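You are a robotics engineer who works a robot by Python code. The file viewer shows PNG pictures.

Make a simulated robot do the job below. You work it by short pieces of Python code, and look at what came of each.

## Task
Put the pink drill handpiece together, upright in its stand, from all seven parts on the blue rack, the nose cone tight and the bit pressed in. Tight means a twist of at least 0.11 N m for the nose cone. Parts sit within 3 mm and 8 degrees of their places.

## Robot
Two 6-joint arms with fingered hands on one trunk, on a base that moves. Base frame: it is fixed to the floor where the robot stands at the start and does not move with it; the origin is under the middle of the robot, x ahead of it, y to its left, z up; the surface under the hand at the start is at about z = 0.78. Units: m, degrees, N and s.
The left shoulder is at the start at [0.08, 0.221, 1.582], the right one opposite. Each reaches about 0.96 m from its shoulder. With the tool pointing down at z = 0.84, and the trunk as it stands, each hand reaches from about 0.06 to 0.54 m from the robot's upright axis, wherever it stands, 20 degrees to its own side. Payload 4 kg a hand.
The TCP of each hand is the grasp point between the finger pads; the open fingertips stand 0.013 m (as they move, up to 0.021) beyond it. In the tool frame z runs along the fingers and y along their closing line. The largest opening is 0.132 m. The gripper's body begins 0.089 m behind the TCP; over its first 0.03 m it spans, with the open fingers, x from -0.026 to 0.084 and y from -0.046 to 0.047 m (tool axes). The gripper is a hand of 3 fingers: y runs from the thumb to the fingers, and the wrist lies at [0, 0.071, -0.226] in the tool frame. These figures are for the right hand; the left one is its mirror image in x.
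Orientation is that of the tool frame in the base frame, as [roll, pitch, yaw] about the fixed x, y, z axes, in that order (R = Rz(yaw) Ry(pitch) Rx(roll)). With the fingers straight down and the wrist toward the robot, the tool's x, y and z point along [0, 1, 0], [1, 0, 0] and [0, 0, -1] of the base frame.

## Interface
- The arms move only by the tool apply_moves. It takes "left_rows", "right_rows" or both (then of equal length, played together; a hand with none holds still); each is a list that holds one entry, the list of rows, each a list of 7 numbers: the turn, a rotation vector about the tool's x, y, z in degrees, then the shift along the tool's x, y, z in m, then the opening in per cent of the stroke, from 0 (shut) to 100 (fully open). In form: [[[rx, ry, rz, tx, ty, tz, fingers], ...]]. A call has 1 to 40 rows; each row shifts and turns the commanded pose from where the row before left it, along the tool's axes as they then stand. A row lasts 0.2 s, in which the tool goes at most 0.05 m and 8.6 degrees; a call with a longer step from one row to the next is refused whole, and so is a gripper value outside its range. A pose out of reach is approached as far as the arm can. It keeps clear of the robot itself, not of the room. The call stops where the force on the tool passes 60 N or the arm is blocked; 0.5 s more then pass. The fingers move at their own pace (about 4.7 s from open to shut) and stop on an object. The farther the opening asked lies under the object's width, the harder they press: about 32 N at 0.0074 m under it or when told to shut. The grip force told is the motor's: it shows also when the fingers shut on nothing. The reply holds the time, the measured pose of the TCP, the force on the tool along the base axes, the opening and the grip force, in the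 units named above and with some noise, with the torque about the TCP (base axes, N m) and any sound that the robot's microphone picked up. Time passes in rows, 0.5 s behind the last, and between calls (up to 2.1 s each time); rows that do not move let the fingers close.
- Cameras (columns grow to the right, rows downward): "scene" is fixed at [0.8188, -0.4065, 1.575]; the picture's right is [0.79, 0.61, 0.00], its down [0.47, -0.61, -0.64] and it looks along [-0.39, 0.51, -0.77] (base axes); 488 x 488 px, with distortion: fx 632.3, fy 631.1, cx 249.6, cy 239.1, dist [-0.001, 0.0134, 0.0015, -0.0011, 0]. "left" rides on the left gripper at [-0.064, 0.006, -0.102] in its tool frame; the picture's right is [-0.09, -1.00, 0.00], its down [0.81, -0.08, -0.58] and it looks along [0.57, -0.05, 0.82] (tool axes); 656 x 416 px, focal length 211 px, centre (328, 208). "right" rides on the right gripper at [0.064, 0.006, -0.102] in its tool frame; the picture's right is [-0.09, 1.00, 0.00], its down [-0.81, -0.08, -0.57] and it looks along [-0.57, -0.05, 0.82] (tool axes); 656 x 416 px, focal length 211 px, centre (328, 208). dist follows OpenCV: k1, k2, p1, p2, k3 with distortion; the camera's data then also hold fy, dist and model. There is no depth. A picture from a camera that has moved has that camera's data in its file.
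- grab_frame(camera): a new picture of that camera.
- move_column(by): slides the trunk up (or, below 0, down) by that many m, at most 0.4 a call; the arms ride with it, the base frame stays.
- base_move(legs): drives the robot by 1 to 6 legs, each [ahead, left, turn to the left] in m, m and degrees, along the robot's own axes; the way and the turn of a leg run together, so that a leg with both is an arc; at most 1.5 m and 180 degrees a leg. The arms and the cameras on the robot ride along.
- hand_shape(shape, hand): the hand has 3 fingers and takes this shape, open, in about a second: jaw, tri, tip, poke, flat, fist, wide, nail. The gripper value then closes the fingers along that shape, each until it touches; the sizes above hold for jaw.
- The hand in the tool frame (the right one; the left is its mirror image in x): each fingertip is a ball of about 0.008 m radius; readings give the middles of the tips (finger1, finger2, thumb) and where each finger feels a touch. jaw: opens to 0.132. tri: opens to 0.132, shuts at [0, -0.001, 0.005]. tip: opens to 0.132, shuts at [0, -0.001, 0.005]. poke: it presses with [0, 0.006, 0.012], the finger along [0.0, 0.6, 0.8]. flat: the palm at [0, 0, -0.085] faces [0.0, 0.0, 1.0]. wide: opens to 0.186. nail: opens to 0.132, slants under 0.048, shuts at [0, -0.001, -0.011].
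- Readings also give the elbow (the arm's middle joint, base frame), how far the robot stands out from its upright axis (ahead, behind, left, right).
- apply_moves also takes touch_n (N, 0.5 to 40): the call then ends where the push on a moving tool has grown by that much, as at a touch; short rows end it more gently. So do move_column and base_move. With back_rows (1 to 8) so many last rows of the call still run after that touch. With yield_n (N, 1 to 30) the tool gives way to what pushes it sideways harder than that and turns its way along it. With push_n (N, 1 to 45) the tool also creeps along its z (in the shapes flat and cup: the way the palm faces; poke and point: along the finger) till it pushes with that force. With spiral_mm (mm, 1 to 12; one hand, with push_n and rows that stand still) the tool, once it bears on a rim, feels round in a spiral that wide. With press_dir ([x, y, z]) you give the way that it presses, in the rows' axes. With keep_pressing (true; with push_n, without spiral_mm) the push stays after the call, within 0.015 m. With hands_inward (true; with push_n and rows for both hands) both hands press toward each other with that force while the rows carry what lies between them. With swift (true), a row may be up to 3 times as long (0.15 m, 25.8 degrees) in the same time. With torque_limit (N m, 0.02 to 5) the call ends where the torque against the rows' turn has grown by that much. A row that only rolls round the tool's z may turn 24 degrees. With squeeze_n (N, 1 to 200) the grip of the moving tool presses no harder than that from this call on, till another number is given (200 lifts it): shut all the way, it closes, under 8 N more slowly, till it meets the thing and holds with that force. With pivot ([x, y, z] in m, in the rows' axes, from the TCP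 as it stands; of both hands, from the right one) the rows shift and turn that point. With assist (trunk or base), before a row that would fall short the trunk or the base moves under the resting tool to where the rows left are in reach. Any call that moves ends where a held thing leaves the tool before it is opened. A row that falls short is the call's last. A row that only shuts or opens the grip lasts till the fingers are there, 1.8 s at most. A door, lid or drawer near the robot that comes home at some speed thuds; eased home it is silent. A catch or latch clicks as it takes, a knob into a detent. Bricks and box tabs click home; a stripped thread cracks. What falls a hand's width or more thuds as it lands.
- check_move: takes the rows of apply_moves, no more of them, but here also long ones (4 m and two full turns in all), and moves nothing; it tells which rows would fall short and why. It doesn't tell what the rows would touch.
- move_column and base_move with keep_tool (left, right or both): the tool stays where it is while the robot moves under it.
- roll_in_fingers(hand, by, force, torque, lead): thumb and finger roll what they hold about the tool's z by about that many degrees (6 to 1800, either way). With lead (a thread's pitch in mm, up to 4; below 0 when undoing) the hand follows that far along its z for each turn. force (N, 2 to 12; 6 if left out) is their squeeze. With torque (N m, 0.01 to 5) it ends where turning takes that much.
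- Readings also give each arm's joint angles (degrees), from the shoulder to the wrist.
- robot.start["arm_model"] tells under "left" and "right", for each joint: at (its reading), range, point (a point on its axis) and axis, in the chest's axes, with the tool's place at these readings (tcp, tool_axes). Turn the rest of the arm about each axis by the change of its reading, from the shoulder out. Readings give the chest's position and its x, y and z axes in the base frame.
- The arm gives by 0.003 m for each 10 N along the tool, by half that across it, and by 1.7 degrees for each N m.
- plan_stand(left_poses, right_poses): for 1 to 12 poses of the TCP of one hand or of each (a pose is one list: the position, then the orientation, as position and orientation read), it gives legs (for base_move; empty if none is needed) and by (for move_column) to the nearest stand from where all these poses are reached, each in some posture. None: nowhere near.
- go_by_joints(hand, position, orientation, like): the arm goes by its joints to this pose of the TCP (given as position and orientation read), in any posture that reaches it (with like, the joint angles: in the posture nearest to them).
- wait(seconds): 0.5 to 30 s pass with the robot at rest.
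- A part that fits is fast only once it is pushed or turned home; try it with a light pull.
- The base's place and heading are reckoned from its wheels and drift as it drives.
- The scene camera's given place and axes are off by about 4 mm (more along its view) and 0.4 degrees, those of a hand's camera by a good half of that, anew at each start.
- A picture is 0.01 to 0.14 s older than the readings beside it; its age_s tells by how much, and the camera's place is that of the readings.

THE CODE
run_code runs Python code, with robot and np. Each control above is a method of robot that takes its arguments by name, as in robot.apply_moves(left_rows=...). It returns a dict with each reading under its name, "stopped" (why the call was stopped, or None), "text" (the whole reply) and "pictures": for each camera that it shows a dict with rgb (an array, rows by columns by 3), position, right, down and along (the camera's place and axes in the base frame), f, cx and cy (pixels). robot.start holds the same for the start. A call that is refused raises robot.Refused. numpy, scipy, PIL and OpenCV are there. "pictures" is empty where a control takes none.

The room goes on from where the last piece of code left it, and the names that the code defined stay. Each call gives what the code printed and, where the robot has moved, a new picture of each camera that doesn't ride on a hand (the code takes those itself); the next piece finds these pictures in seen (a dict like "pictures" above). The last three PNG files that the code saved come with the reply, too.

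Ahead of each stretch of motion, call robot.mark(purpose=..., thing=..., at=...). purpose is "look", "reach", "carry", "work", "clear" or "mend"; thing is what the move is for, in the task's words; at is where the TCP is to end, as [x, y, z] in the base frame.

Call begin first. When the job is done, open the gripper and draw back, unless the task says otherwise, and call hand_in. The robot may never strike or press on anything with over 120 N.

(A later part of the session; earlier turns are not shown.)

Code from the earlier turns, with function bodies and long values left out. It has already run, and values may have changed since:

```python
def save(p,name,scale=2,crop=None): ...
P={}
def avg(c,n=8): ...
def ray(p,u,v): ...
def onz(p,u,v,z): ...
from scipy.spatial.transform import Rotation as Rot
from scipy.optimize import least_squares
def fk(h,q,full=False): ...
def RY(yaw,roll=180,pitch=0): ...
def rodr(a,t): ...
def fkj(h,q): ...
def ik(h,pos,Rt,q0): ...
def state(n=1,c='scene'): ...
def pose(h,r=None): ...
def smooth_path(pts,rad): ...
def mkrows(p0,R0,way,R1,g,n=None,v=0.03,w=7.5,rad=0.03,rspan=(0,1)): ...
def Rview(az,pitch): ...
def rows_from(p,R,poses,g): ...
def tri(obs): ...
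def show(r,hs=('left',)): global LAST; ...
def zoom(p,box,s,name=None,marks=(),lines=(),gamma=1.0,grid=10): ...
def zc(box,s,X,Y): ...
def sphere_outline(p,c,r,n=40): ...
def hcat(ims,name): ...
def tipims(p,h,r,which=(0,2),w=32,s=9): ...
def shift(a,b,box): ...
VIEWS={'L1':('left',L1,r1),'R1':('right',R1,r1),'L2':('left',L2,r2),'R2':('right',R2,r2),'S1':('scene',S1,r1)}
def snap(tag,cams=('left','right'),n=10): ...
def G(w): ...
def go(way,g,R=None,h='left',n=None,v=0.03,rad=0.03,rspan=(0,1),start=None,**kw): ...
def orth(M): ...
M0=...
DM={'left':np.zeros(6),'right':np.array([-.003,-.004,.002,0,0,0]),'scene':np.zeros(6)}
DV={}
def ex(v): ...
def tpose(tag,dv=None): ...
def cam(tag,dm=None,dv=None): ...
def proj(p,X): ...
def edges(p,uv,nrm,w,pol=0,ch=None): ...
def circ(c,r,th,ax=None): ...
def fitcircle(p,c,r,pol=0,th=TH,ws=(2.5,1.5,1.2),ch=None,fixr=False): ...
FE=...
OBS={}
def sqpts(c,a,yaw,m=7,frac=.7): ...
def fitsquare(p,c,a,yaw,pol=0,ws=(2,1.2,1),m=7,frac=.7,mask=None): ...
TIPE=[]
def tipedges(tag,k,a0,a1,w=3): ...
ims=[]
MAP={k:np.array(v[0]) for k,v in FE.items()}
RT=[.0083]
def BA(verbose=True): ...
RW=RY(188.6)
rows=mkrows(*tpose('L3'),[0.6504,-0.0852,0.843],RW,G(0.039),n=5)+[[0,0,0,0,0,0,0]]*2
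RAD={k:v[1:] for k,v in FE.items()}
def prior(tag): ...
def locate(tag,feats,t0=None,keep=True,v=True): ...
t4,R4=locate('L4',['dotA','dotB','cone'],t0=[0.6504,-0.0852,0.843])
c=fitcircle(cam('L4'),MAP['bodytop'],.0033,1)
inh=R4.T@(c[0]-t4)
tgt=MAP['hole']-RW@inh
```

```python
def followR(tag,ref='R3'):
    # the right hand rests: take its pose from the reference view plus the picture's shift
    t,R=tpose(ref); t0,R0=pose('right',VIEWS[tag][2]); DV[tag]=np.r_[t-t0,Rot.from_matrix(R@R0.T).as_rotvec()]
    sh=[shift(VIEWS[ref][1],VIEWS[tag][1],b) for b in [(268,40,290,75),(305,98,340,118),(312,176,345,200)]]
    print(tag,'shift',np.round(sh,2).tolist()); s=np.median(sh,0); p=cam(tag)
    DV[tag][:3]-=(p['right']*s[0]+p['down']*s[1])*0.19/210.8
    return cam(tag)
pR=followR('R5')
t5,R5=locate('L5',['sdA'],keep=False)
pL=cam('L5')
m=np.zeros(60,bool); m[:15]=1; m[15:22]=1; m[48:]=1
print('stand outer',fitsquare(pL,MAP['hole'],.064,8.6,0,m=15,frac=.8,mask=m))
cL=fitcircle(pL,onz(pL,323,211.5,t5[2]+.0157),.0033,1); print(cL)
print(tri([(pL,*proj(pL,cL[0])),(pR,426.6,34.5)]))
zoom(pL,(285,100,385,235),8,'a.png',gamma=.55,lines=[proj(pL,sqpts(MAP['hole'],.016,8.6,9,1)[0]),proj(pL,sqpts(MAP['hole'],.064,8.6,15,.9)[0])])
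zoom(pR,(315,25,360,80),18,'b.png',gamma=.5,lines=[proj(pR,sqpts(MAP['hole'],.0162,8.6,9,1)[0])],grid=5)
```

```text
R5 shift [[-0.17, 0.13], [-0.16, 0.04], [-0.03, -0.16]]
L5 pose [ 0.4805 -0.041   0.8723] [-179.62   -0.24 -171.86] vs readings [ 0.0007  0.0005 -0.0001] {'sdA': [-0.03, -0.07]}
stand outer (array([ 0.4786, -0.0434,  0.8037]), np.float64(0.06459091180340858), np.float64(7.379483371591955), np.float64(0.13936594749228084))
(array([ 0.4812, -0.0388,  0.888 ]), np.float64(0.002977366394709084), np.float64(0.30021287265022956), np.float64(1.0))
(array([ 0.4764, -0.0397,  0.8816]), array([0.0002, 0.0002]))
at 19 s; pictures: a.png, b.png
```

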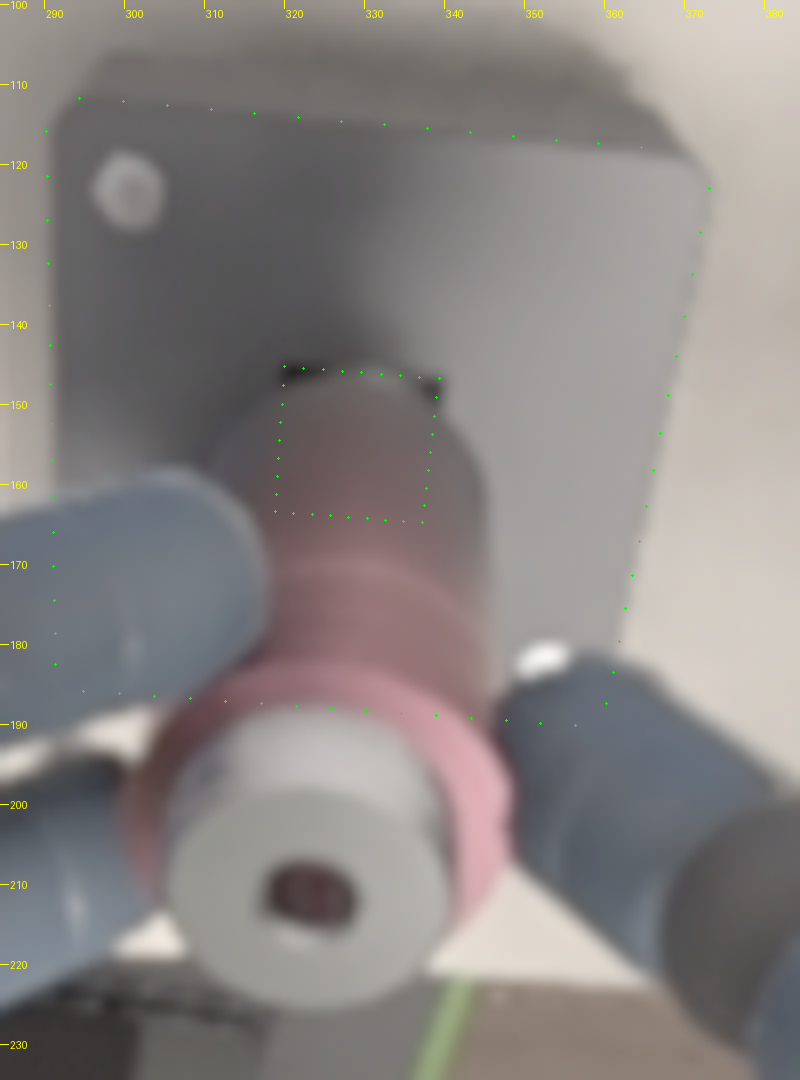

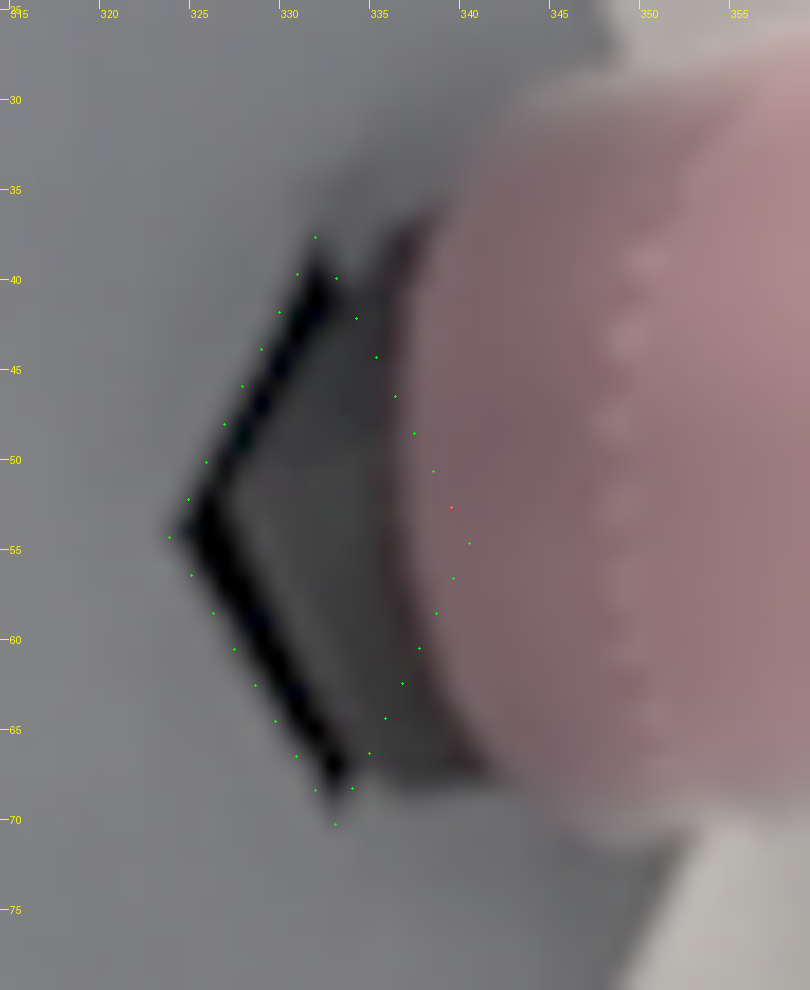

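```python
def axv(a,b): v=np.array([a,b,1.]); return v/np.linalg.norm(v)
def silh(p,top,ax,ss,rs,side):
    C=top-np.outer(ss,ax); d=C-p['position']; d-=np.outer(d@ax,ax); D=np.linalg.norm(d,axis=1)[:,None]; d/=D; n=np.cross(d,ax); rs=np.broadcast_to(rs,len(ss))[:,None]
    return C+rs*(side*n*np.sqrt(1-(rs/D)**2)-d*rs/D)
def fitmodel(curves,x0,sig,ws=(3,2,1.3,1),v=True):
    # curves: list of (cam, f(x)->Nx3 points along a curve)
    x0=np.array(x0,float); x=x0.copy(); sig=np.array(sig,float)
    for w in ws:
        E=[]
        for p,f in curves:
            uv=proj(p,f(x)); tg=np.gradient(uv,axis=0); n=np.c_[tg[:,1],-tg[:,0]]; n/=np.linalg.norm(n,axis=1)[:,None]
            e,ok,st=edges(p,uv,n,w); E.append((e,n,ok))
        def res(x): return [np.sum((proj(p,f(x))-e)*n,1)[ok] for (p,f),(e,n,ok) in zip(curves,E)]
        s=least_squares(lambda x:np.concatenate([r/.5 for r in res(x)]+[(x-x0)/sig]),x,loss='soft_l1',f_scale=.6,x_scale=sig); x=s.x
    if v: print('fit',x,'\n  sd',np.sqrt(np.diag(np.linalg.inv(s.jac.T@s.jac))),[(len(r),round(float(np.mean(r)),2) if len(r) else None) for r in res(x)])
    return x
def overlay(p,curves,x,s=8,pad=12,gamma=.6,extra=()):
    ls=[proj(p,f(x)) for q,f in curves if q is p]+[proj(p,e) for e in extra]; a=np.vstack(ls); lo=a.min(0)-pad; hi=a.max(0)+pad
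    return zoom(p,(*lo,*hi),s,lines=ls,gamma=gamma)
def S_(p,s0,s1,r,side,n=12): return (p,lambda x:silh(p,x[:3],axv(*x[3:5]),np.linspace(s0,s1,n),r(x,np.linspace(s0,s1,n)) if callable(r) else r,side))
def C_(p,s,r,a0=0,a1=352,n=24): return (p,lambda x:circ(x[:3]-(s(x) if callable(s) else s)*axv(*x[3:5]),r(x) if callable(r) else r,np.radians(np.linspace(a0,a1,n)),axv(*x[3:5])))
rb=lambda x,s:x[5]; rn=lambda x,s=0:x[6]
cv=[S_(pR,.016,.048,rb,-1),S_(pR,.038,.052,rb,1),S_(pR,.001,.008,rn,-1,5),S_(pR,.001,.008,rn,1,5),C_(pR,0,rn,0,120,10),
    S_(pL,.03,.05,rb,1),S_(pL,.044,.052,rb,-1,4),C_(pL,0,rn),C_(pL,0,.0033)]
x=fitmodel(cv,[0.4764,-0.0397,0.8816,-.03,.04,.014,.0097],[.003,.003,.003,.1,.1,.001,.001])
hcat([overlay(pR,cv,x),overlay(pL,cv,x)],'a.png')
ax=axv(*x[3:5]); print('tilt',np.degrees(x[3:5]),'axis at stand top',x[:3]-ax*(x[2]-0.8037)/ax[2],MAP['hole'])
for z in (0.802,0.804,0.806,0.808):
    a,b,c=[onz(pR,*uv,z) for uv in [(334.3,41.2),(327.2,52.7),(334.8,66.3)]]
    print(z,(a+c)/2,np.linalg.norm(a-b),np.linalg.norm(c-b),np.degrees(np.arctan2(*(a-b)[1::-1]))-90,np.degrees(np.arctan2(*(c-b)[1::-1])))
```

```text
fit [ 0.4761 -0.04    0.881  -0.0323  0.0463  0.0134  0.0104] 
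  sd [0.0001 0.0001 0.0002 0.0078 0.0078 0.0001 0.0001] [(7, -0.0), (9, 0.02), (5, 0.23), (4, -0.11), (5, 0.35), (0, None), (4, 0.16), (15, -0.21), (24, -0.1)]
tilt [-1.8479  2.653 ] axis at stand top [ 0.4786 -0.0435  0.8037] [ 0.4791 -0.0432  0.8037]
0.802 [ 0.4816 -0.0389  0.802 ] 0.013043733599537522 0.013904189200794575 2.3983716683864174 8.610822660676288
0.804 [ 0.4802 -0.041   0.804 ] 0.01286183768172428 0.013710294160173957 2.3983716683864174 8.610822660676282
0.806 [ 0.4789 -0.0432  0.806 ] 0.012679941763911039 0.01351639911955329 2.3983716683864174 8.61082266067643
0.808 [ 0.4775 -0.0453  0.808 ] 0.012498045846097799 0.013322504078932557 2.398371668386673 8.610822660676382
at 19 s; pictures: a.png
```

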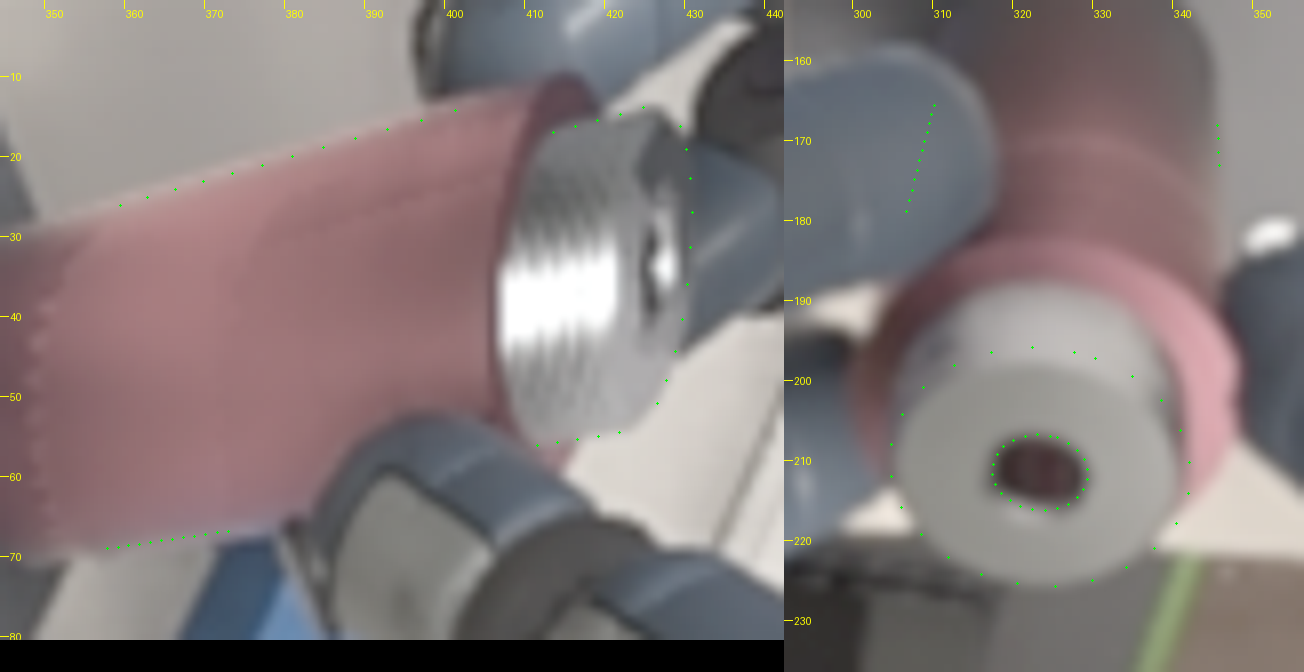

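```python
def insert_rows(t,R,foot,ax,path,g,dyaw=0,nrot=2):
    # path: successive places of the part's lower end; the part is set upright over the first nrot rows
    w=np.cross(ax,[0,0,1.]); w=w*np.arcsin(np.linalg.norm(w))/max(np.linalg.norm(w),1e-9)+[0,0,np.radians(dyaw)]
    poses=[]
    for i,f in enumerate(path):
        Q=ex(w*min(1,(i+1)/nrot)); poses.append((np.array(f)+Q@(t-foot),Q@R))
    return rows_from(t,R,poses,g),poses[-1]
foot=x[:3]-ax*0.076; H=MAP['hole']
path=[[*(foot[:2]+H[:2])/2,0.805]]+[[H[0],H[1],z] for z in (0.8045,0.802,0.799,0.796,0.793,0.7905,0.7885,0.787)]
rows,end=insert_rows(t5,R5,foot,ax,path,0,dyaw=2)
robot.mark(purpose='carry',thing='motor body into the stand',at=[*map(float,end[0])])
show(robot.apply_moves(left_rows=[rows],touch_n=7)); print(end[0])
snap(6)
pR=followR('R6'); t6,R6=locate('L6',['sdA'],keep=False); pL=cam('L6')
hcat([zoom(pR,(300,10,440,100),6,gamma=.6),zoom(pL,(285,100,385,245),6,gamma=.6)],'a.png')
```

```text
t 21.3 stopped: stopped in row 9 (left hand): the force on the tool changed by as much as was asked; the commanded pose now lies on the row's line, as far along as the tool got | chest [0.0026, -0.0014, 1.3827]
  left [0.4828, -0.0442, 0.8581] [177.4, -1.8, -169.8] F [-1.5, -0.1, -1.0] M [-0.02, -0.04, 0.03] open 0.0205 grip 15.1 
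   tips [[-0.012, 0.015, 0.0038], [0.0121, 0.0187, 0.005], [-0.0002, -0.018, 0.0026]] q [-27.1, 11.0, 0.0, 96.3, 30.0, -84.4, 131.3]
   left_touch : [[-0.0076, 0.0112, 0.0043], [0.0091, 0.0143, 0.0051], [0.0007, -0.0115, 0.0033]]
   left joints allow a turn about the tool's z of : [50.0, -40.0]
   heard : snap
   stopped in row 9 (left hand) : the force on the tool changed by as much as was asked; the commanded pose now lies on the row's line, as far along as the tool got
[ 0.4831 -0.0437  0.8541]
R6 shift [[-0.02, -0.11], [0.4, -0.1], [0.04, -0.18]]
L6 pose [ 0.4832 -0.0441  0.8586] [ 177.35   -1.9  -169.72] vs readings [-0.0002  0.001   0.0001] {'sdA': [-0.08, 0.0]}
at 21 s; pictures: scene, a.png
```

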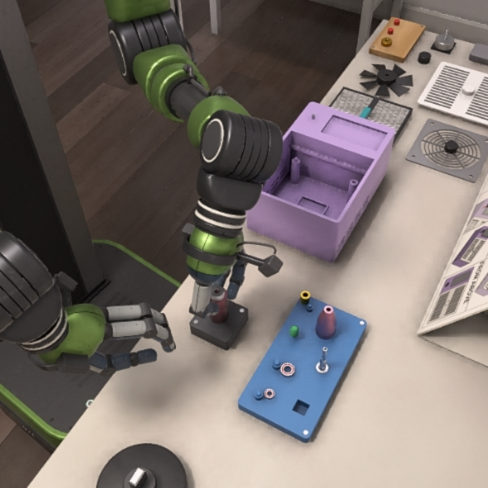

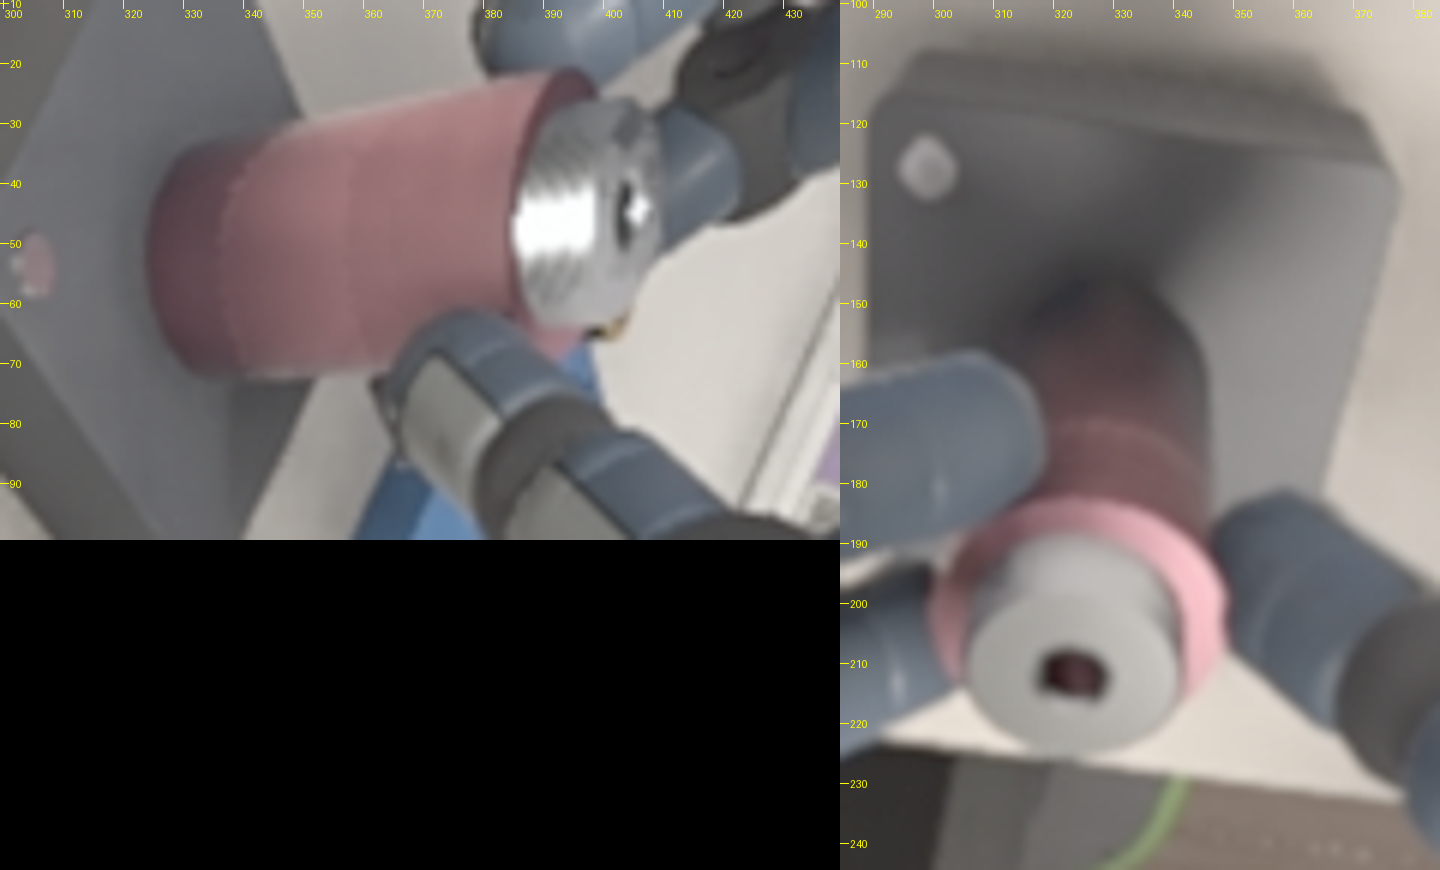

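```python
def wrow(d,g,R=None):
    R=pose('left')[1] if R is None else R
    return [0.,0.,0.,*map(float,R.T@np.array(d,float)),g]
robot.mark(purpose='work',thing='light pull on the motor body in the stand',at=[*map(float,t6+[0,0,.001])])
show(robot.apply_moves(left_rows=[[wrow([0,0,.0005],0)]*2+[wrow([0,0,0],0)]*3]))
snap(7)
pR=followR('R7'); t7,R7=locate('L7',['sdA'],keep=False); pL=cam('L7')
print(shift(VIEWS['R6'][1],VIEWS['R7'][1],(318,30,345,75)),shift(VIEWS['R6'][1],VIEWS['R7'][1],(372,75,410,98)))
cL=fitcircle(pL,onz(pL,323,211.5,.8665),.0033,1); print(cL)
print(tri([(pL,*proj(pL,cL[0])),(pR,404.4,45)]))
```

```text
t 22.3 stopped: None | chest [0.0027, -0.0015, 1.3828]
  left [0.4828, -0.0441, 0.8584] [177.4, -1.7, -169.8] F [-2.0, -0.6, -3.0] M [-0.05, -0.05, 0.04] open 0.0203 grip 15.1 
   tips [[-0.012, 0.015, 0.0038], [0.0121, 0.0187, 0.005], [-0.0002, -0.018, 0.0026]] q [-27.1, 11.0, 0.0, 96.4, 30.0, -84.4, 131.2]
   left_mean force : [-1.75, -1.31, -3.34]
   left_touch : [[-0.0072, 0.011, 0.0038], [0.0087, 0.0143, 0.0054], [0.0008, -0.0119, 0.0037]]
   right_mean force : [-0.38, -0.25, -0.03]
   left joints allow a turn about the tool's z of : [50.0, -40.0]
R7 shift [[-0.09, -0.02], [0.27, 0.02], [-0.0, -0.2]]
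L7 pose [ 0.4832 -0.044   0.8589] [ 177.37   -1.83 -169.71] vs readings [-0.0002  0.0011  0.0002] {'sdA': [-0.08, 0.01]}
[-0.1173  0.1869] [0.0533 0.1399]
(array([ 0.4781, -0.0438,  0.8665]), np.float64(0.003336519379206393), np.float64(0.19868698898575693), np.float64(1.0))
(array([ 0.4789, -0.0435,  0.8678]), array([0.0002, 0.0002]))
at 22 s; pictures: scene
```

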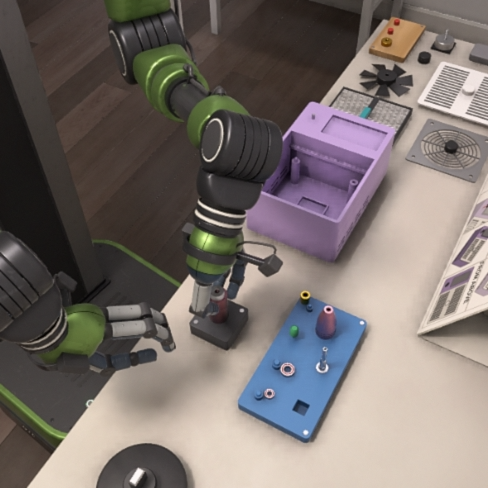

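```python
robot.mark(purpose='clear',thing='motor body in the stand',at=[0.51,-0.022,0.905])
rows=[wrow([0,0,0],G(.04))]+mkrows(t7,R7,[t7+[0,0,.04],[0.51,-0.022,0.905]],RW,G(.045),n=6,rad=.02)
show(robot.apply_moves(left_rows=[rows]))
robot.mark(purpose='reach',thing='spindle',at=[0.641,-0.02,0.845])
show(robot.hand_shape(shape='tip',hand='left'))
snap(8,('left','right','scene'))
save(VIEWS['L8'][1],'a.png',2); save(VIEWS['R8'][1],'b.png',2)
```

```text
t 25.2 stopped: None | chest [0.0027, -0.0013, 1.3829]
  left [0.5102, -0.0233, 0.9066] [179.8, 0.4, -171.5] F [0.3, 0.1, -0.4] M [-0.02, 0.02, -0.07] open 0.0456 grip 0.2 
   tips [[-0.0124, 0.0296, 0.0044], [0.0109, 0.0305, 0.0051], [0.0004, -0.0311, 0.0039]] q [-22.6, 13.6, 0.0, 100.8, 33.1, -90.7, 128.6]
   left joints allow a turn about the tool's z of : [40.0, -40.0]
t 26.1 stopped: None | chest [0.0028, -0.0012, 1.3829]
  left [0.5101, -0.0231, 0.9067] [179.8, 0.3, -171.5] F [-0.3, 0.5, -0.4] M [0.01, 0.0, 0.06] open 0.1312 grip 0.0 
   tips [[-0.0126, 0.0727, 0.0064], [0.0123, 0.0726, 0.0064], [-0.0001, -0.0736, 0.0041]] q [-22.5, 13.6, 0.0, 100.8, 33.1, -90.7, 128.7]
at 26 s; pictures: scene, a.png, b.png
```

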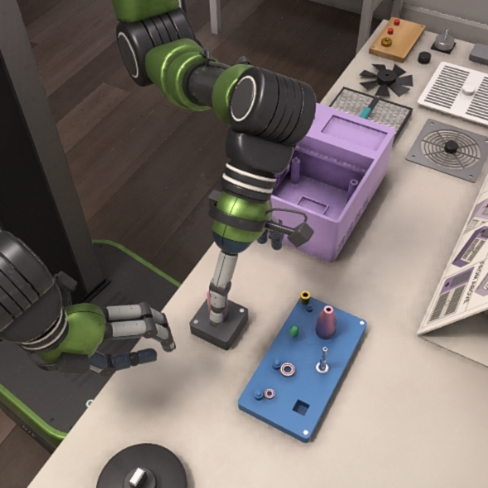

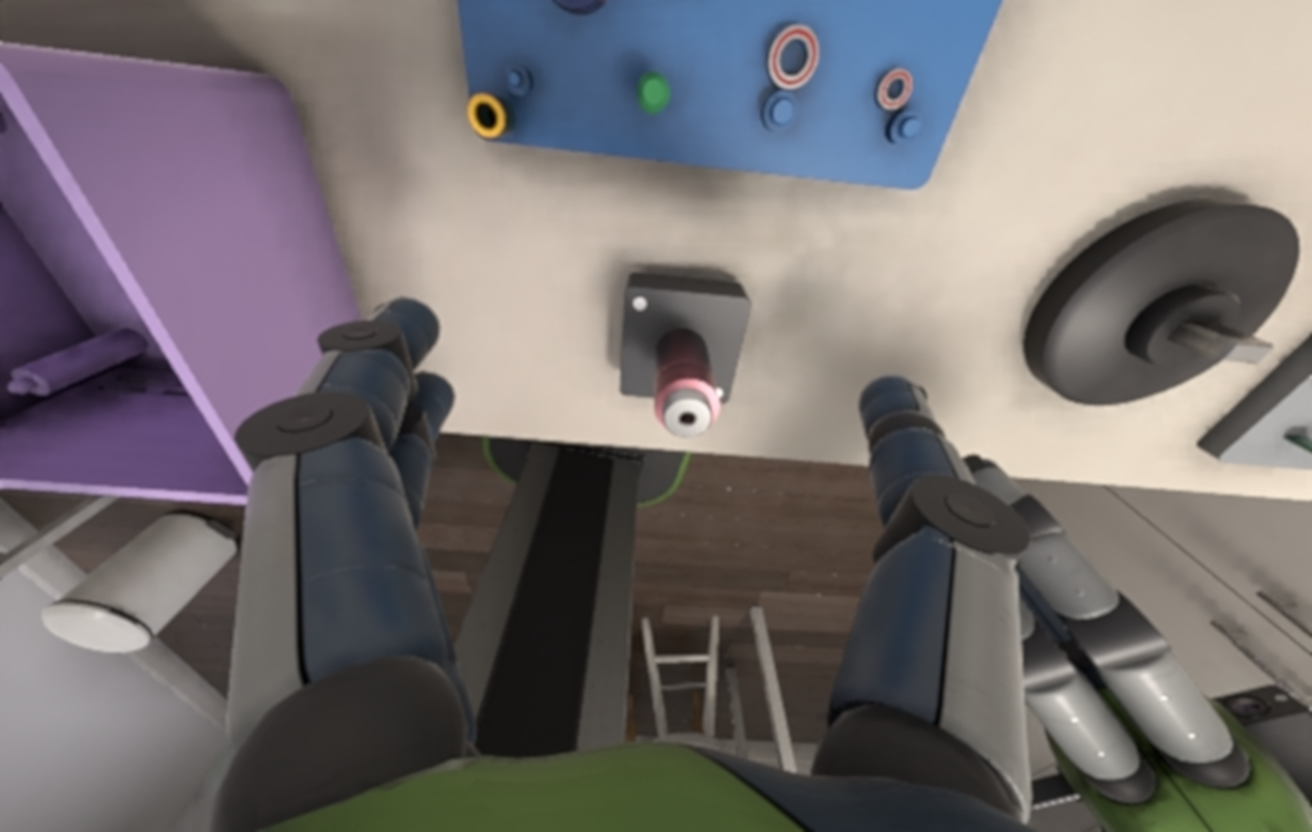

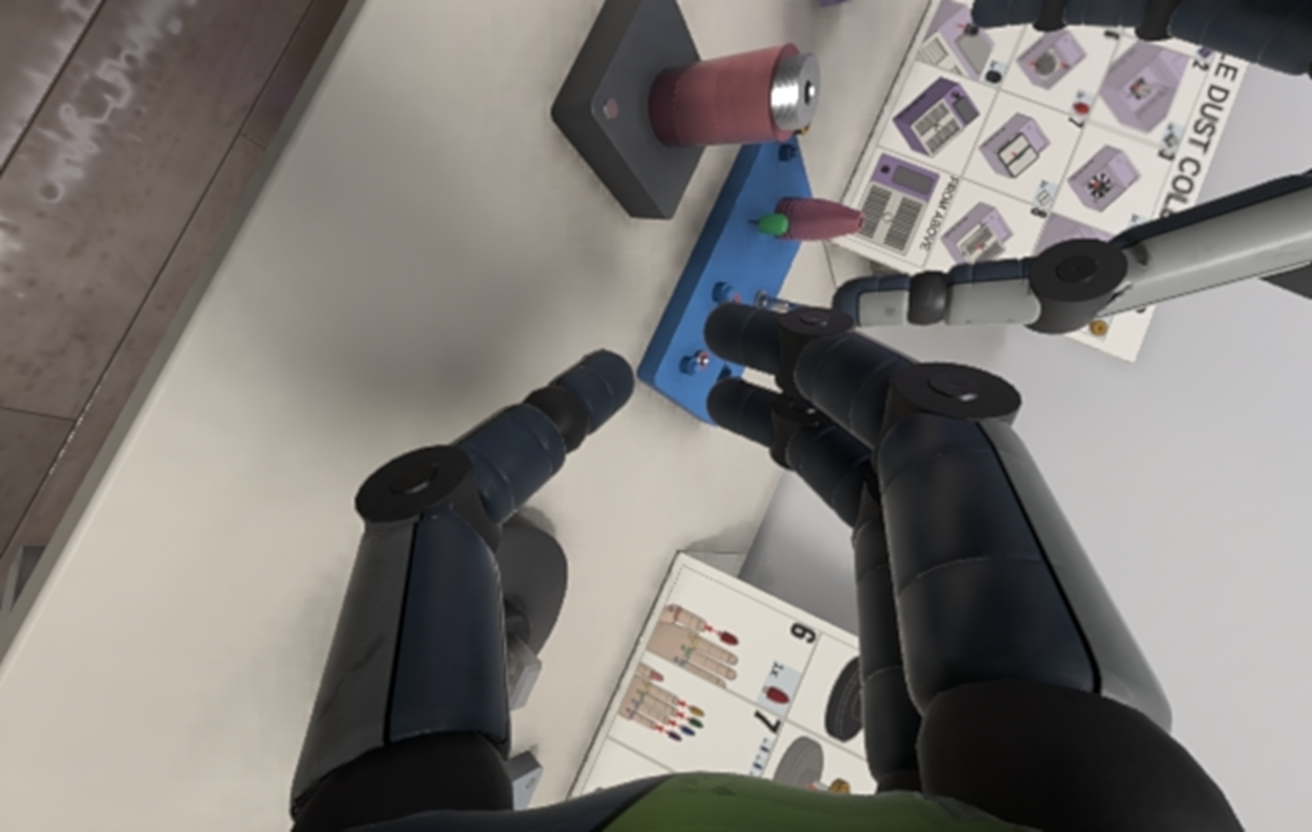

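```python
MAP['neck']=np.array([0.4789,-0.0435,0.8675]); RAD['neck']=(.0033,1)
t8,R8=locate('L8',['sdA','b1','b2','collet','neck']); pL=cam('L8'); pR=followR('R8')
zoom(pL,(225,5,470,80),6,'c.png')
robot.mark(purpose='reach',thing='spindle',at=[0.641,-0.0196,0.868])
go([[0.641,-0.0196,0.895],[0.641,-0.0196,0.868]],G(.02),start=(t8,R8),n=17)
snap(9,('left',))
save(VIEWS['L9'][1],'a.png',2); zoom(VIEWS['L9'][1],(270,120,400,225),9,'b.png',gamma=.7)
```

```text
L8 pose [ 0.511  -0.0218  0.9072] [ 179.75    0.24 -171.32] vs readings [-0.0001  0.0012  0.    ] {'sdA': [-0.1, -0.21], 'b1': [-0.16, -0.04], 'b2': [-0.02, -0.04], 'collet': [-0.07, 0.12], 'neck': [0.27, 0.11]}
R8 shift [[-0.15, 0.28], [-0.01, 0.13], [-0.02, -0.2]]
t 29.9 stopped: None | chest [0.0035, -0.0014, 1.3807]
  left [0.6394, -0.0217, 0.8671] [179.9, 0.2, -171.3] F [-1.0, -0.9, 0.0] M [-0.01, -0.03, -0.01] open 0.0212 grip 0.1 
   tips [[-0.012, 0.0178, 0.0049], [0.0119, 0.017, 0.0045], [-0.0002, -0.0193, 0.004]] q [-17.6, 31.5, 0.0, 66.8, 35.6, -80.0, 115.6]
   left joints allow a turn about the tool's z of : [70.0, -50.0]
at 30 s; pictures: scene, c.png, a.png, b.png
```

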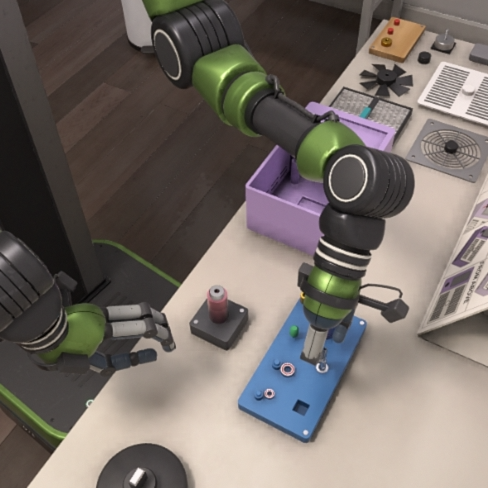

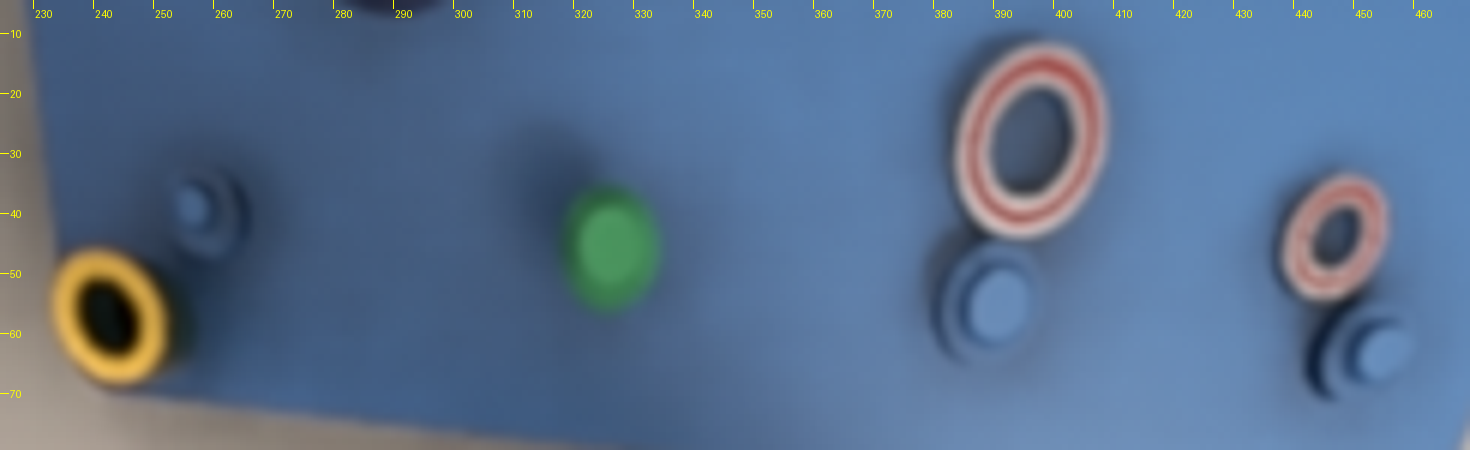

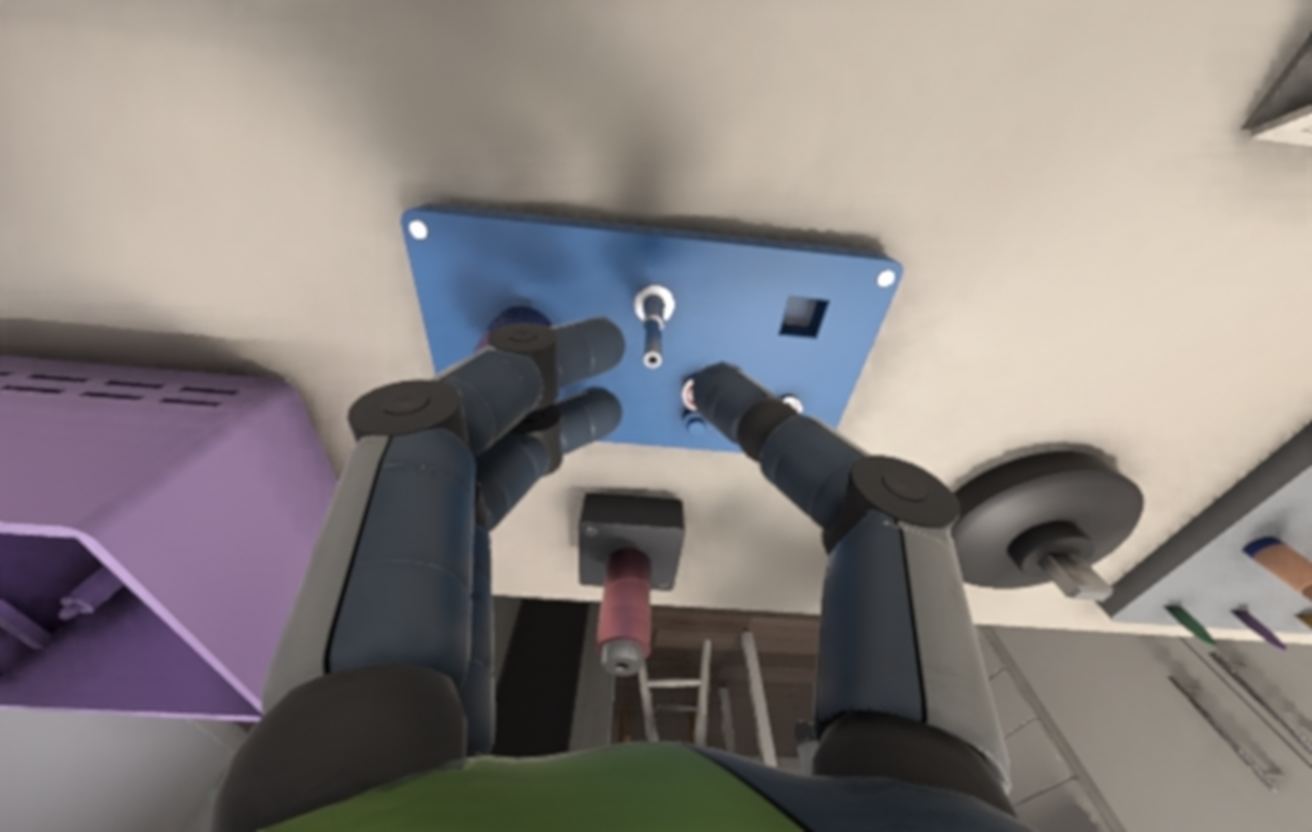

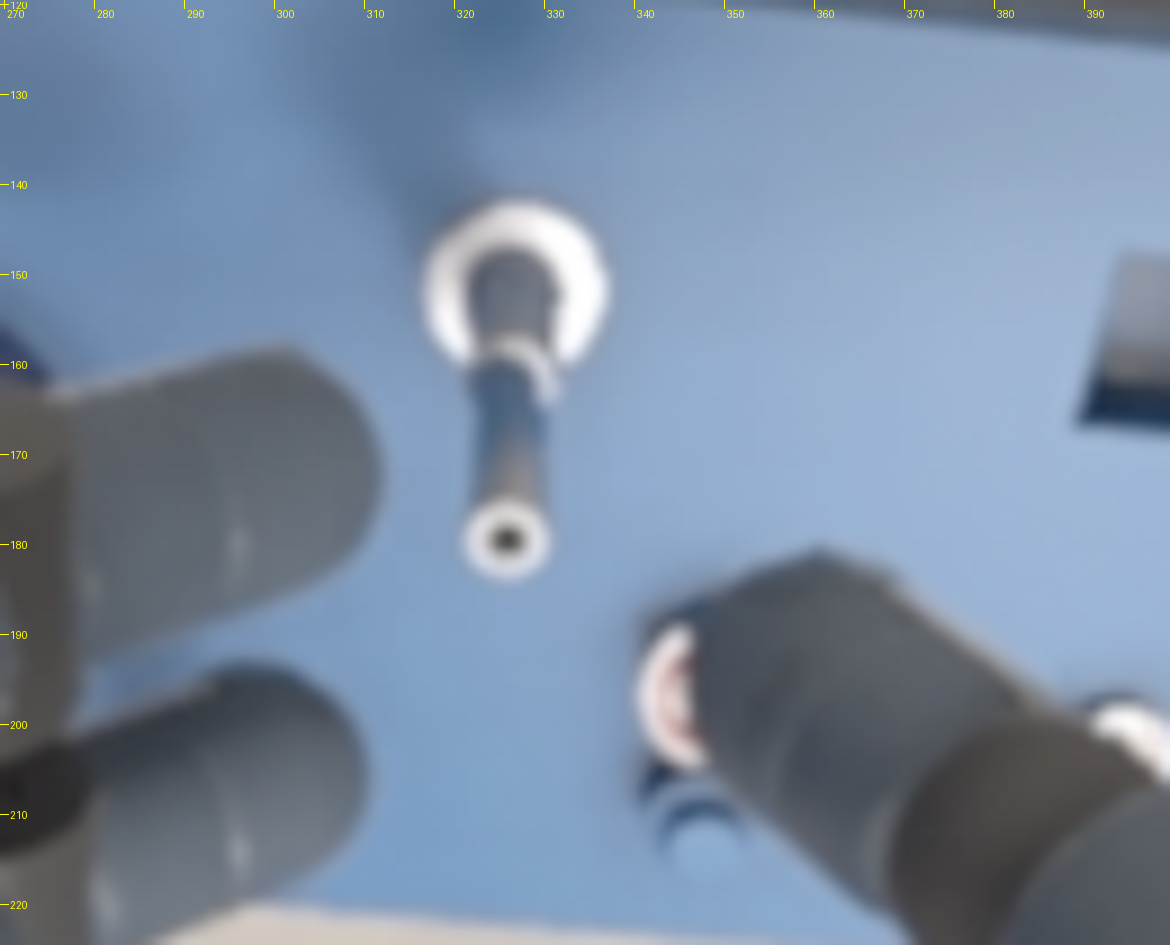

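```python
t9,R9=locate('L9',['dotA','dotB','flange','sptop','neck']); pL=cam('L9')
for z in (0.816,0.819,0.822,0.825): print(z,proj(pL,[MAP['sptop'][0]+.004,MAP['sptop'][1],z]))
def BA(verbose=True):
    tags=sorted({t for t,_ in OBS if t[0]!='S'}); names=sorted({k for _,k in OBS}); alltags=sorted({t for t,_ in OBS}); PR={t:prior(t) for t in tags}
    x0=np.r_[DM['left'],DM['right'],DM['scene'],np.concatenate([DV.get(t,np.zeros(6)) for t in tags]),np.concatenate([MAP[k] for k in names]),RT]
    def un(x):
        dm=dict(left=x[:6],right=x[6:12],scene=x[12:18]); dv={t:x[18+6*i:24+6*i] for i,t in enumerate(tags)}; o=18+6*len(tags)
        return dm,dv,{k:x[o+3*i:o+3*i+3] for i,k in enumerate(names)}
    def f(x):
        dm,dv,mp=un(x); cs={t:cam(t,dm[VIEWS[t][0]],dv.get(t)) for t in alltags}; res=[]
        for (t,k),(uv,s) in OBS.items(): res.append((proj(cs[t],mp[k])-uv)/s)
        for h in dm: res.append(dm[h]/np.array([.003]*3+[.004]*3)/(1.8 if h=='scene' else 1))
        for t in dv: res.append((dv[t]-PR[t])/np.array([.0006]*3+[.0013]*3))
        for t,ft,e in TIPE:
            h=VIEWS[t][0]; c=M0[h][0]+dm[h][:3]; Rc=ex(dm[h][3:])@M0[h][1]
            d=np.c_[(e-[327.5,207.5])/210.8,np.ones(len(e))]@Rc.T; d/=np.linalg.norm(d,axis=1)[:,None]
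            res.append((np.linalg.norm(np.cross(d,ft-c),axis=1)-x[-1])/.0005/np.sqrt(len(e)/2))
        res.append([(mp['dotA'][2]-mp['dotB'][2])/1e-4,(mp['sdA'][2]-mp['sdB'][2])/1e-4]); res.append(((mp['sdA']+mp['sdB'])/2-mp['hole']-[0,0,.0008])/[1e-4,1e-4,4e-4])
        return np.concatenate(res)
    s=least_squares(f,x0,x_scale=1e-3,loss='soft_l1',f_scale=2,max_nfev=12); dm,dv,mp=un(s.x); DM.update(dm); DV.update(dv); MAP.update(mp); RT[0]=s.x[-1]
    sd=np.sqrt(np.diag(np.linalg.inv(s.jac.T@s.jac))); sdm,_,smp=un(sd)
    if verbose:
        print('rms',np.sqrt(np.mean(s.fun**2)),'rtip',RT)
        for h in dm: print(h,dm[h],sdm[h])
        for k in mp: print(k,mp[k],smp[k])
        print([(k,s.fun[2*i:2*i+2].round(1)) for i,k in enumerate(OBS) if abs(s.fun[2*i:2*i+2]).max()>2])
for k,a0,a1 in [(0,-70,50),(1,-70,80),(2,175,225),(2,115,140)]: tipedges('L9',k,a0,a1,2)
locate('R8',['sdB','cone']); OBS['R8','cone']=(OBS['R8','cone'][0],.5)
c=fitcircle(cam('R8'),MAP['neck'],.0095,0,th=np.radians(np.linspace(-30,140,24))); print(c,proj(cam('R8'),c[0]))
OBS['R8','neck']=(np.array([404.4,45.2]),.5)
BA()
t9,R9=tpose('L9'); RS=RY(158); sp=(MAP['sptop']+MAP['flange'])/2; sp[2]=0.812
tg=sp-RS@[-.006,-.001,.0045]; print(t9,tg)
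rows=mkrows(t9,R9,[[tg[0],tg[1],.85],tg],RS,G(.018),n=10,rspan=(0,.6),rad=.01)
print(np.linalg.norm(np.array(rows)[:,:3],axis=1).max(),robot.check_move(left_rows=[rows])['text'])
```

```text
L9 pose [ 0.6399 -0.0207  0.867 ] [ 179.82    0.1  -171.3 ] vs readings [ 0.0008  0.0007 -0.0002] {'dotA': [0.06, 0.11], 'dotB': [-0.07, -0.11], 'flange': [-0.18, 0.09], 'sptop': [0.07, -0.35], 'neck': [0.05, 0.24]}
0.816 [327.5971 155.6634]
0.819 [327.5811 157.1509]
0.822 [327.5647 158.6855]
0.825 [327.5477 160.2694]
R8 pose [ 0.4764 -0.1618  0.8805] [130.01   0.02 147.1 ] vs readings [-0.0003  0.0001 -0.0007] {'sdB': [0.0, 0.01], 'cone': [-0.1, -0.09]}
(array([ 0.4786, -0.0447,  0.8675]), np.float64(0.01119372484936079), np.float64(0.11949511066316476), np.float64(0.9583333333333334)) [402.6634  46.5056]
rms 0.33574986633652576 rtip [np.float64(0.00824555470784215)]
left [-0.0011 -0.0001 -0.001  -0.0011  0.0017  0.0008] [0.0004 0.0003 0.0005 0.0018 0.0022 0.002 ]
right [-0.0041 -0.0042  0.0027 -0.0003 -0.0022  0.0008] [0.0006 0.0004 0.0006 0.0023 0.0026 0.0025]
scene [-0.0013  0.001   0.0004 -0.0053  0.0069 -0.002 ] [0.0024 0.0024 0.0023 0.0029 0.0028 0.0022]
b1 [ 0.6052 -0.0525  0.8023] [0.0004 0.0003 0.0007]
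b2 [ 0.6062 -0.0954  0.8011] [0.0004 0.0004 0.0006]
bodytop [ 0.6497 -0.0846  0.8591] [0.0004 0.0003 0.0006]
collet [0.5595 0.0573 0.812 ] [0.0005 0.0004 0.0006]
cone [0.6118 0.0316 0.8524] [0.0004 0.0004 0.0005]
dotA [0.6466 0.0746 0.7972] [0.0005 0.0005 0.0006]
dotB [ 0.6735 -0.1094  0.7972] [0.0005 0.0004 0.0006]
flange [ 0.6402 -0.0204  0.799 ] [0.0005 0.0003 0.0007]
hole [ 0.4789 -0.044   0.8048] [0.0004 0.0004 0.0005]
neck [ 0.479  -0.0439  0.8683] [0.0005 0.0004 0.0005]
sdA [ 0.4992 -0.0168  0.8058] [0.0004 0.0004 0.0005]
sdB [ 0.4587 -0.0713  0.8058] [0.0004 0.0004 0.0005]
sptop [ 0.6404 -0.0202  0.8484] [0.0004 0.0003 0.0006]
[(('L3', 'sdB'), array([-2.4,  1.1]))]
[ 0.6391 -0.0213  0.8673] [ 0.6351 -0.0172  0.8165]
7.557758877679972 every row is in reach
left fingertips at the last pose, as now bent (base frame): [[0.654, -0.005, 0.811], [0.632, 0.003, 0.811], [0.629, -0.035, 0.812]]
at 30 s; pictures: scene
```

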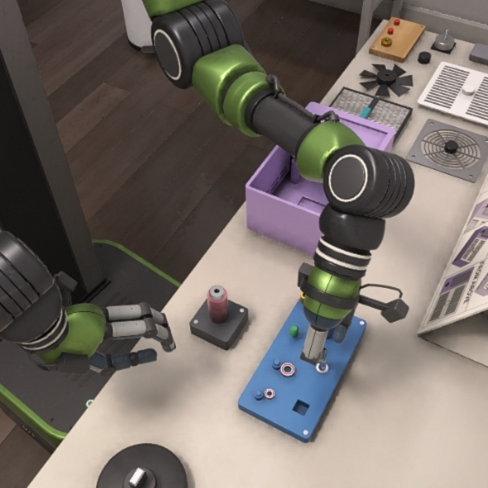

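```python
sp[2]=0.814; tg=sp-RS@[-.006,-.001,.0045]
robot.mark(purpose='reach',thing='spindle',at=[*map(float,tg)])
go([[tg[0],tg[1],.85],tg],G(.02),R=RS,start=(t9,R9),n=10,rspan=(0,.6),rad=.01)
snap(10,('left',))
t,R=locate('L10',['dotA','dotB','sptop']); pL=cam('L10'); print('spindle in hand',R.T@(sp-t))
zoom(pL,(200,80,470,280),5,'a.png',marks=[proj(pL,MAP[k]) for k in MAP],gamma=.7)
```

```text
t 32.2 stopped: None | chest [0.0037, -0.0015, 1.3807]
  left [0.6355, -0.0161, 0.8181] [-179.8, 0.1, 157.8] F [-0.2, -0.3, -0.8] M [0.01, -0.01, 0.0] open 0.0212 grip 0.0 
   tips [[-0.012, 0.0178, 0.0049], [0.0119, 0.017, 0.0045], [-0.0002, -0.0193, 0.004]] q [-16.4, 39.7, 0.0, 44.4, 39.9, -89.1, 81.7]
   left joints allow a turn about the tool's z of : [20.0, -80.0]
L10 pose [ 0.6361 -0.0167  0.8179] [-179.82    0.03  157.81] vs readings [ 0.0001 -0.0005  0.0003] {'dotB': [0.03, -0.0]}
spindle in hand [-0.0052 -0.0018  0.0039]
at 32 s; pictures: scene, a.png
```

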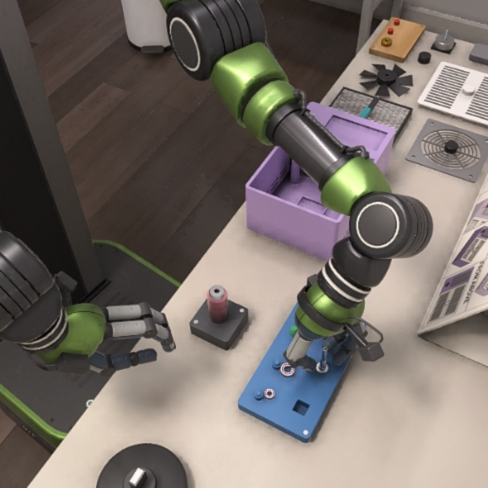

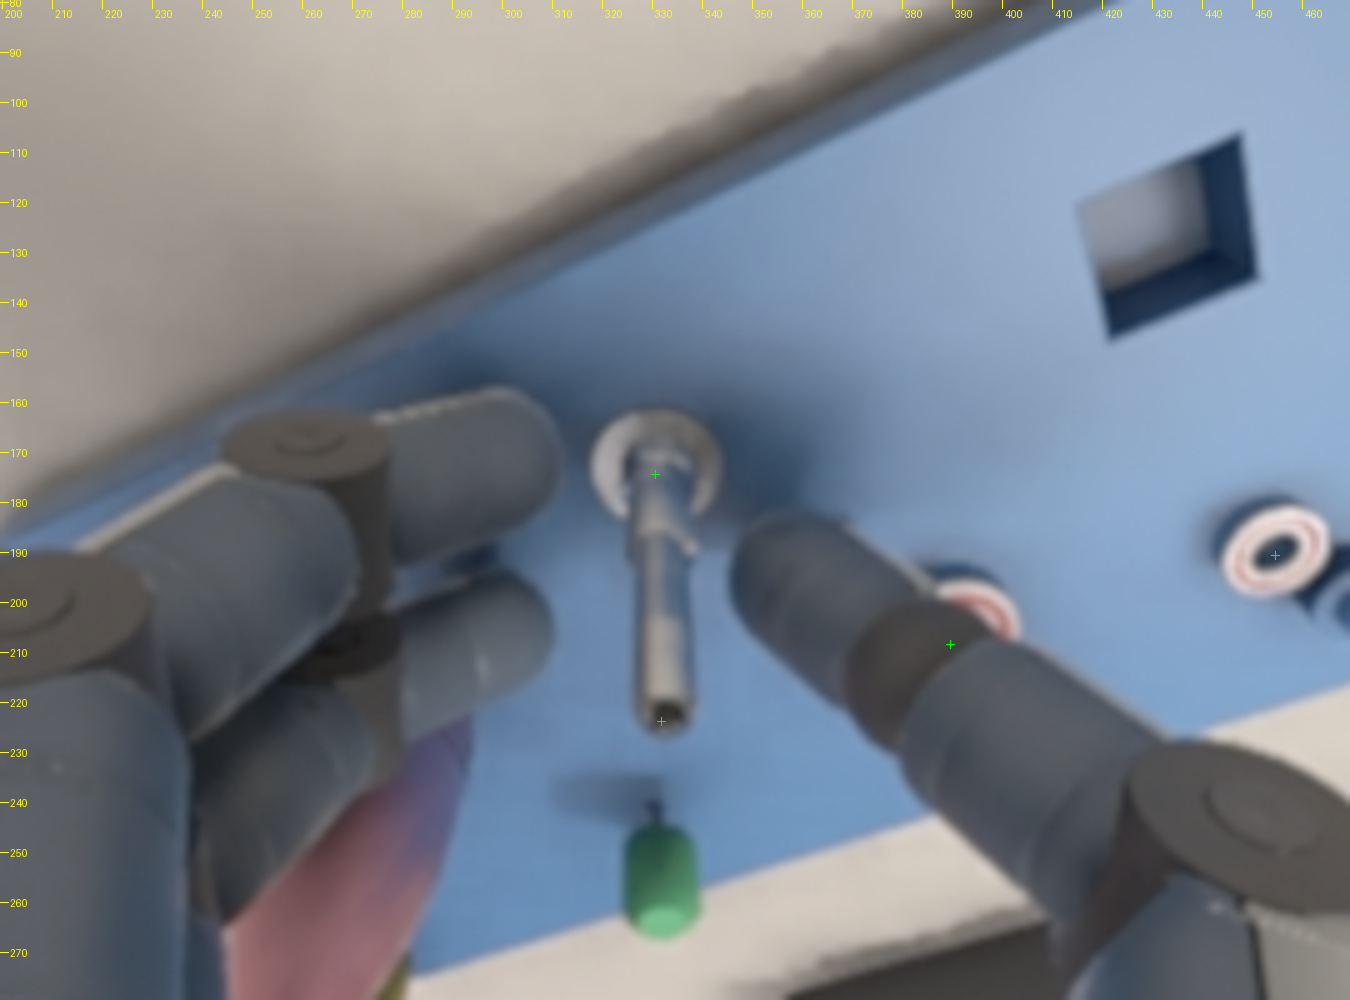

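```python
t,R=locate('L10',['dotB','flange','b2']); print('spindle in hand',R.T@(sp-t))
robot.mark(purpose='reach',thing='spindle',at=[*map(float,tg)])
show(robot.apply_moves(left_rows=[[[0,0,0,0,-.001,0,0]]+[[0,0,0,0,0,0,0]]*2],squeeze_n=9))
snap(11,('left',))
t,R=locate('L11',['dotB','b2']); pL=cam('L11'); print('spindle in hand',R.T@(sp-t))
zoom(pL,(270,140,400,240),9,'a.png',marks=[proj(pL,MAP[k]) for k in MAP],gamma=.7)
```

```text
L10 pose [ 0.6361 -0.0164  0.8184] [-179.84    0.03  157.85] vs readings [ 0.     -0.0003  0.0008] {'dotB': [0.03, -0.17], 'flange': [0.13, 0.25], 'b2': [-0.16, 0.01]}
spindle in hand [-0.0054 -0.002   0.0044]
t 34.3 stopped: None | chest [0.0037, -0.0015, 1.3807]
  left [0.6359, -0.0179, 0.8188] [-179.9, 0.1, 157.8] F [0.3, -0.1, 0.0] M [0.01, 0.01, 0.02] open 0.0001 grip 3.3 
   tips [[-0.0115, 0.008, 0.0045], [0.0118, 0.0037, 0.0034], [0.0001, -0.009, 0.0033]] q [-16.6, 39.7, 0.0, 44.4, 39.9, -88.9, 81.8]
   left_mean force : [0.14, 0.4, 0.44]
   left_touch : [[-0.0071, 0.0037, 0.0052], None, [-0.0028, -0.0033, 0.004]]
   right_mean force : [-0.33, 0.26, -0.04]
   left joints allow a turn about the tool's z of : [20.0, -80.0]
L11 pose [ 0.6358 -0.0182  0.8182] [-179.87    0.01  157.79] vs readings [ 0.0001  0.0003 -0.0001] {'dotB': [0.02, -0.01], 'b2': [-0.05, 0.0]}
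spindle in hand [-0.0049 -0.0002  0.0042]
at 34 s; pictures: scene, a.png
```

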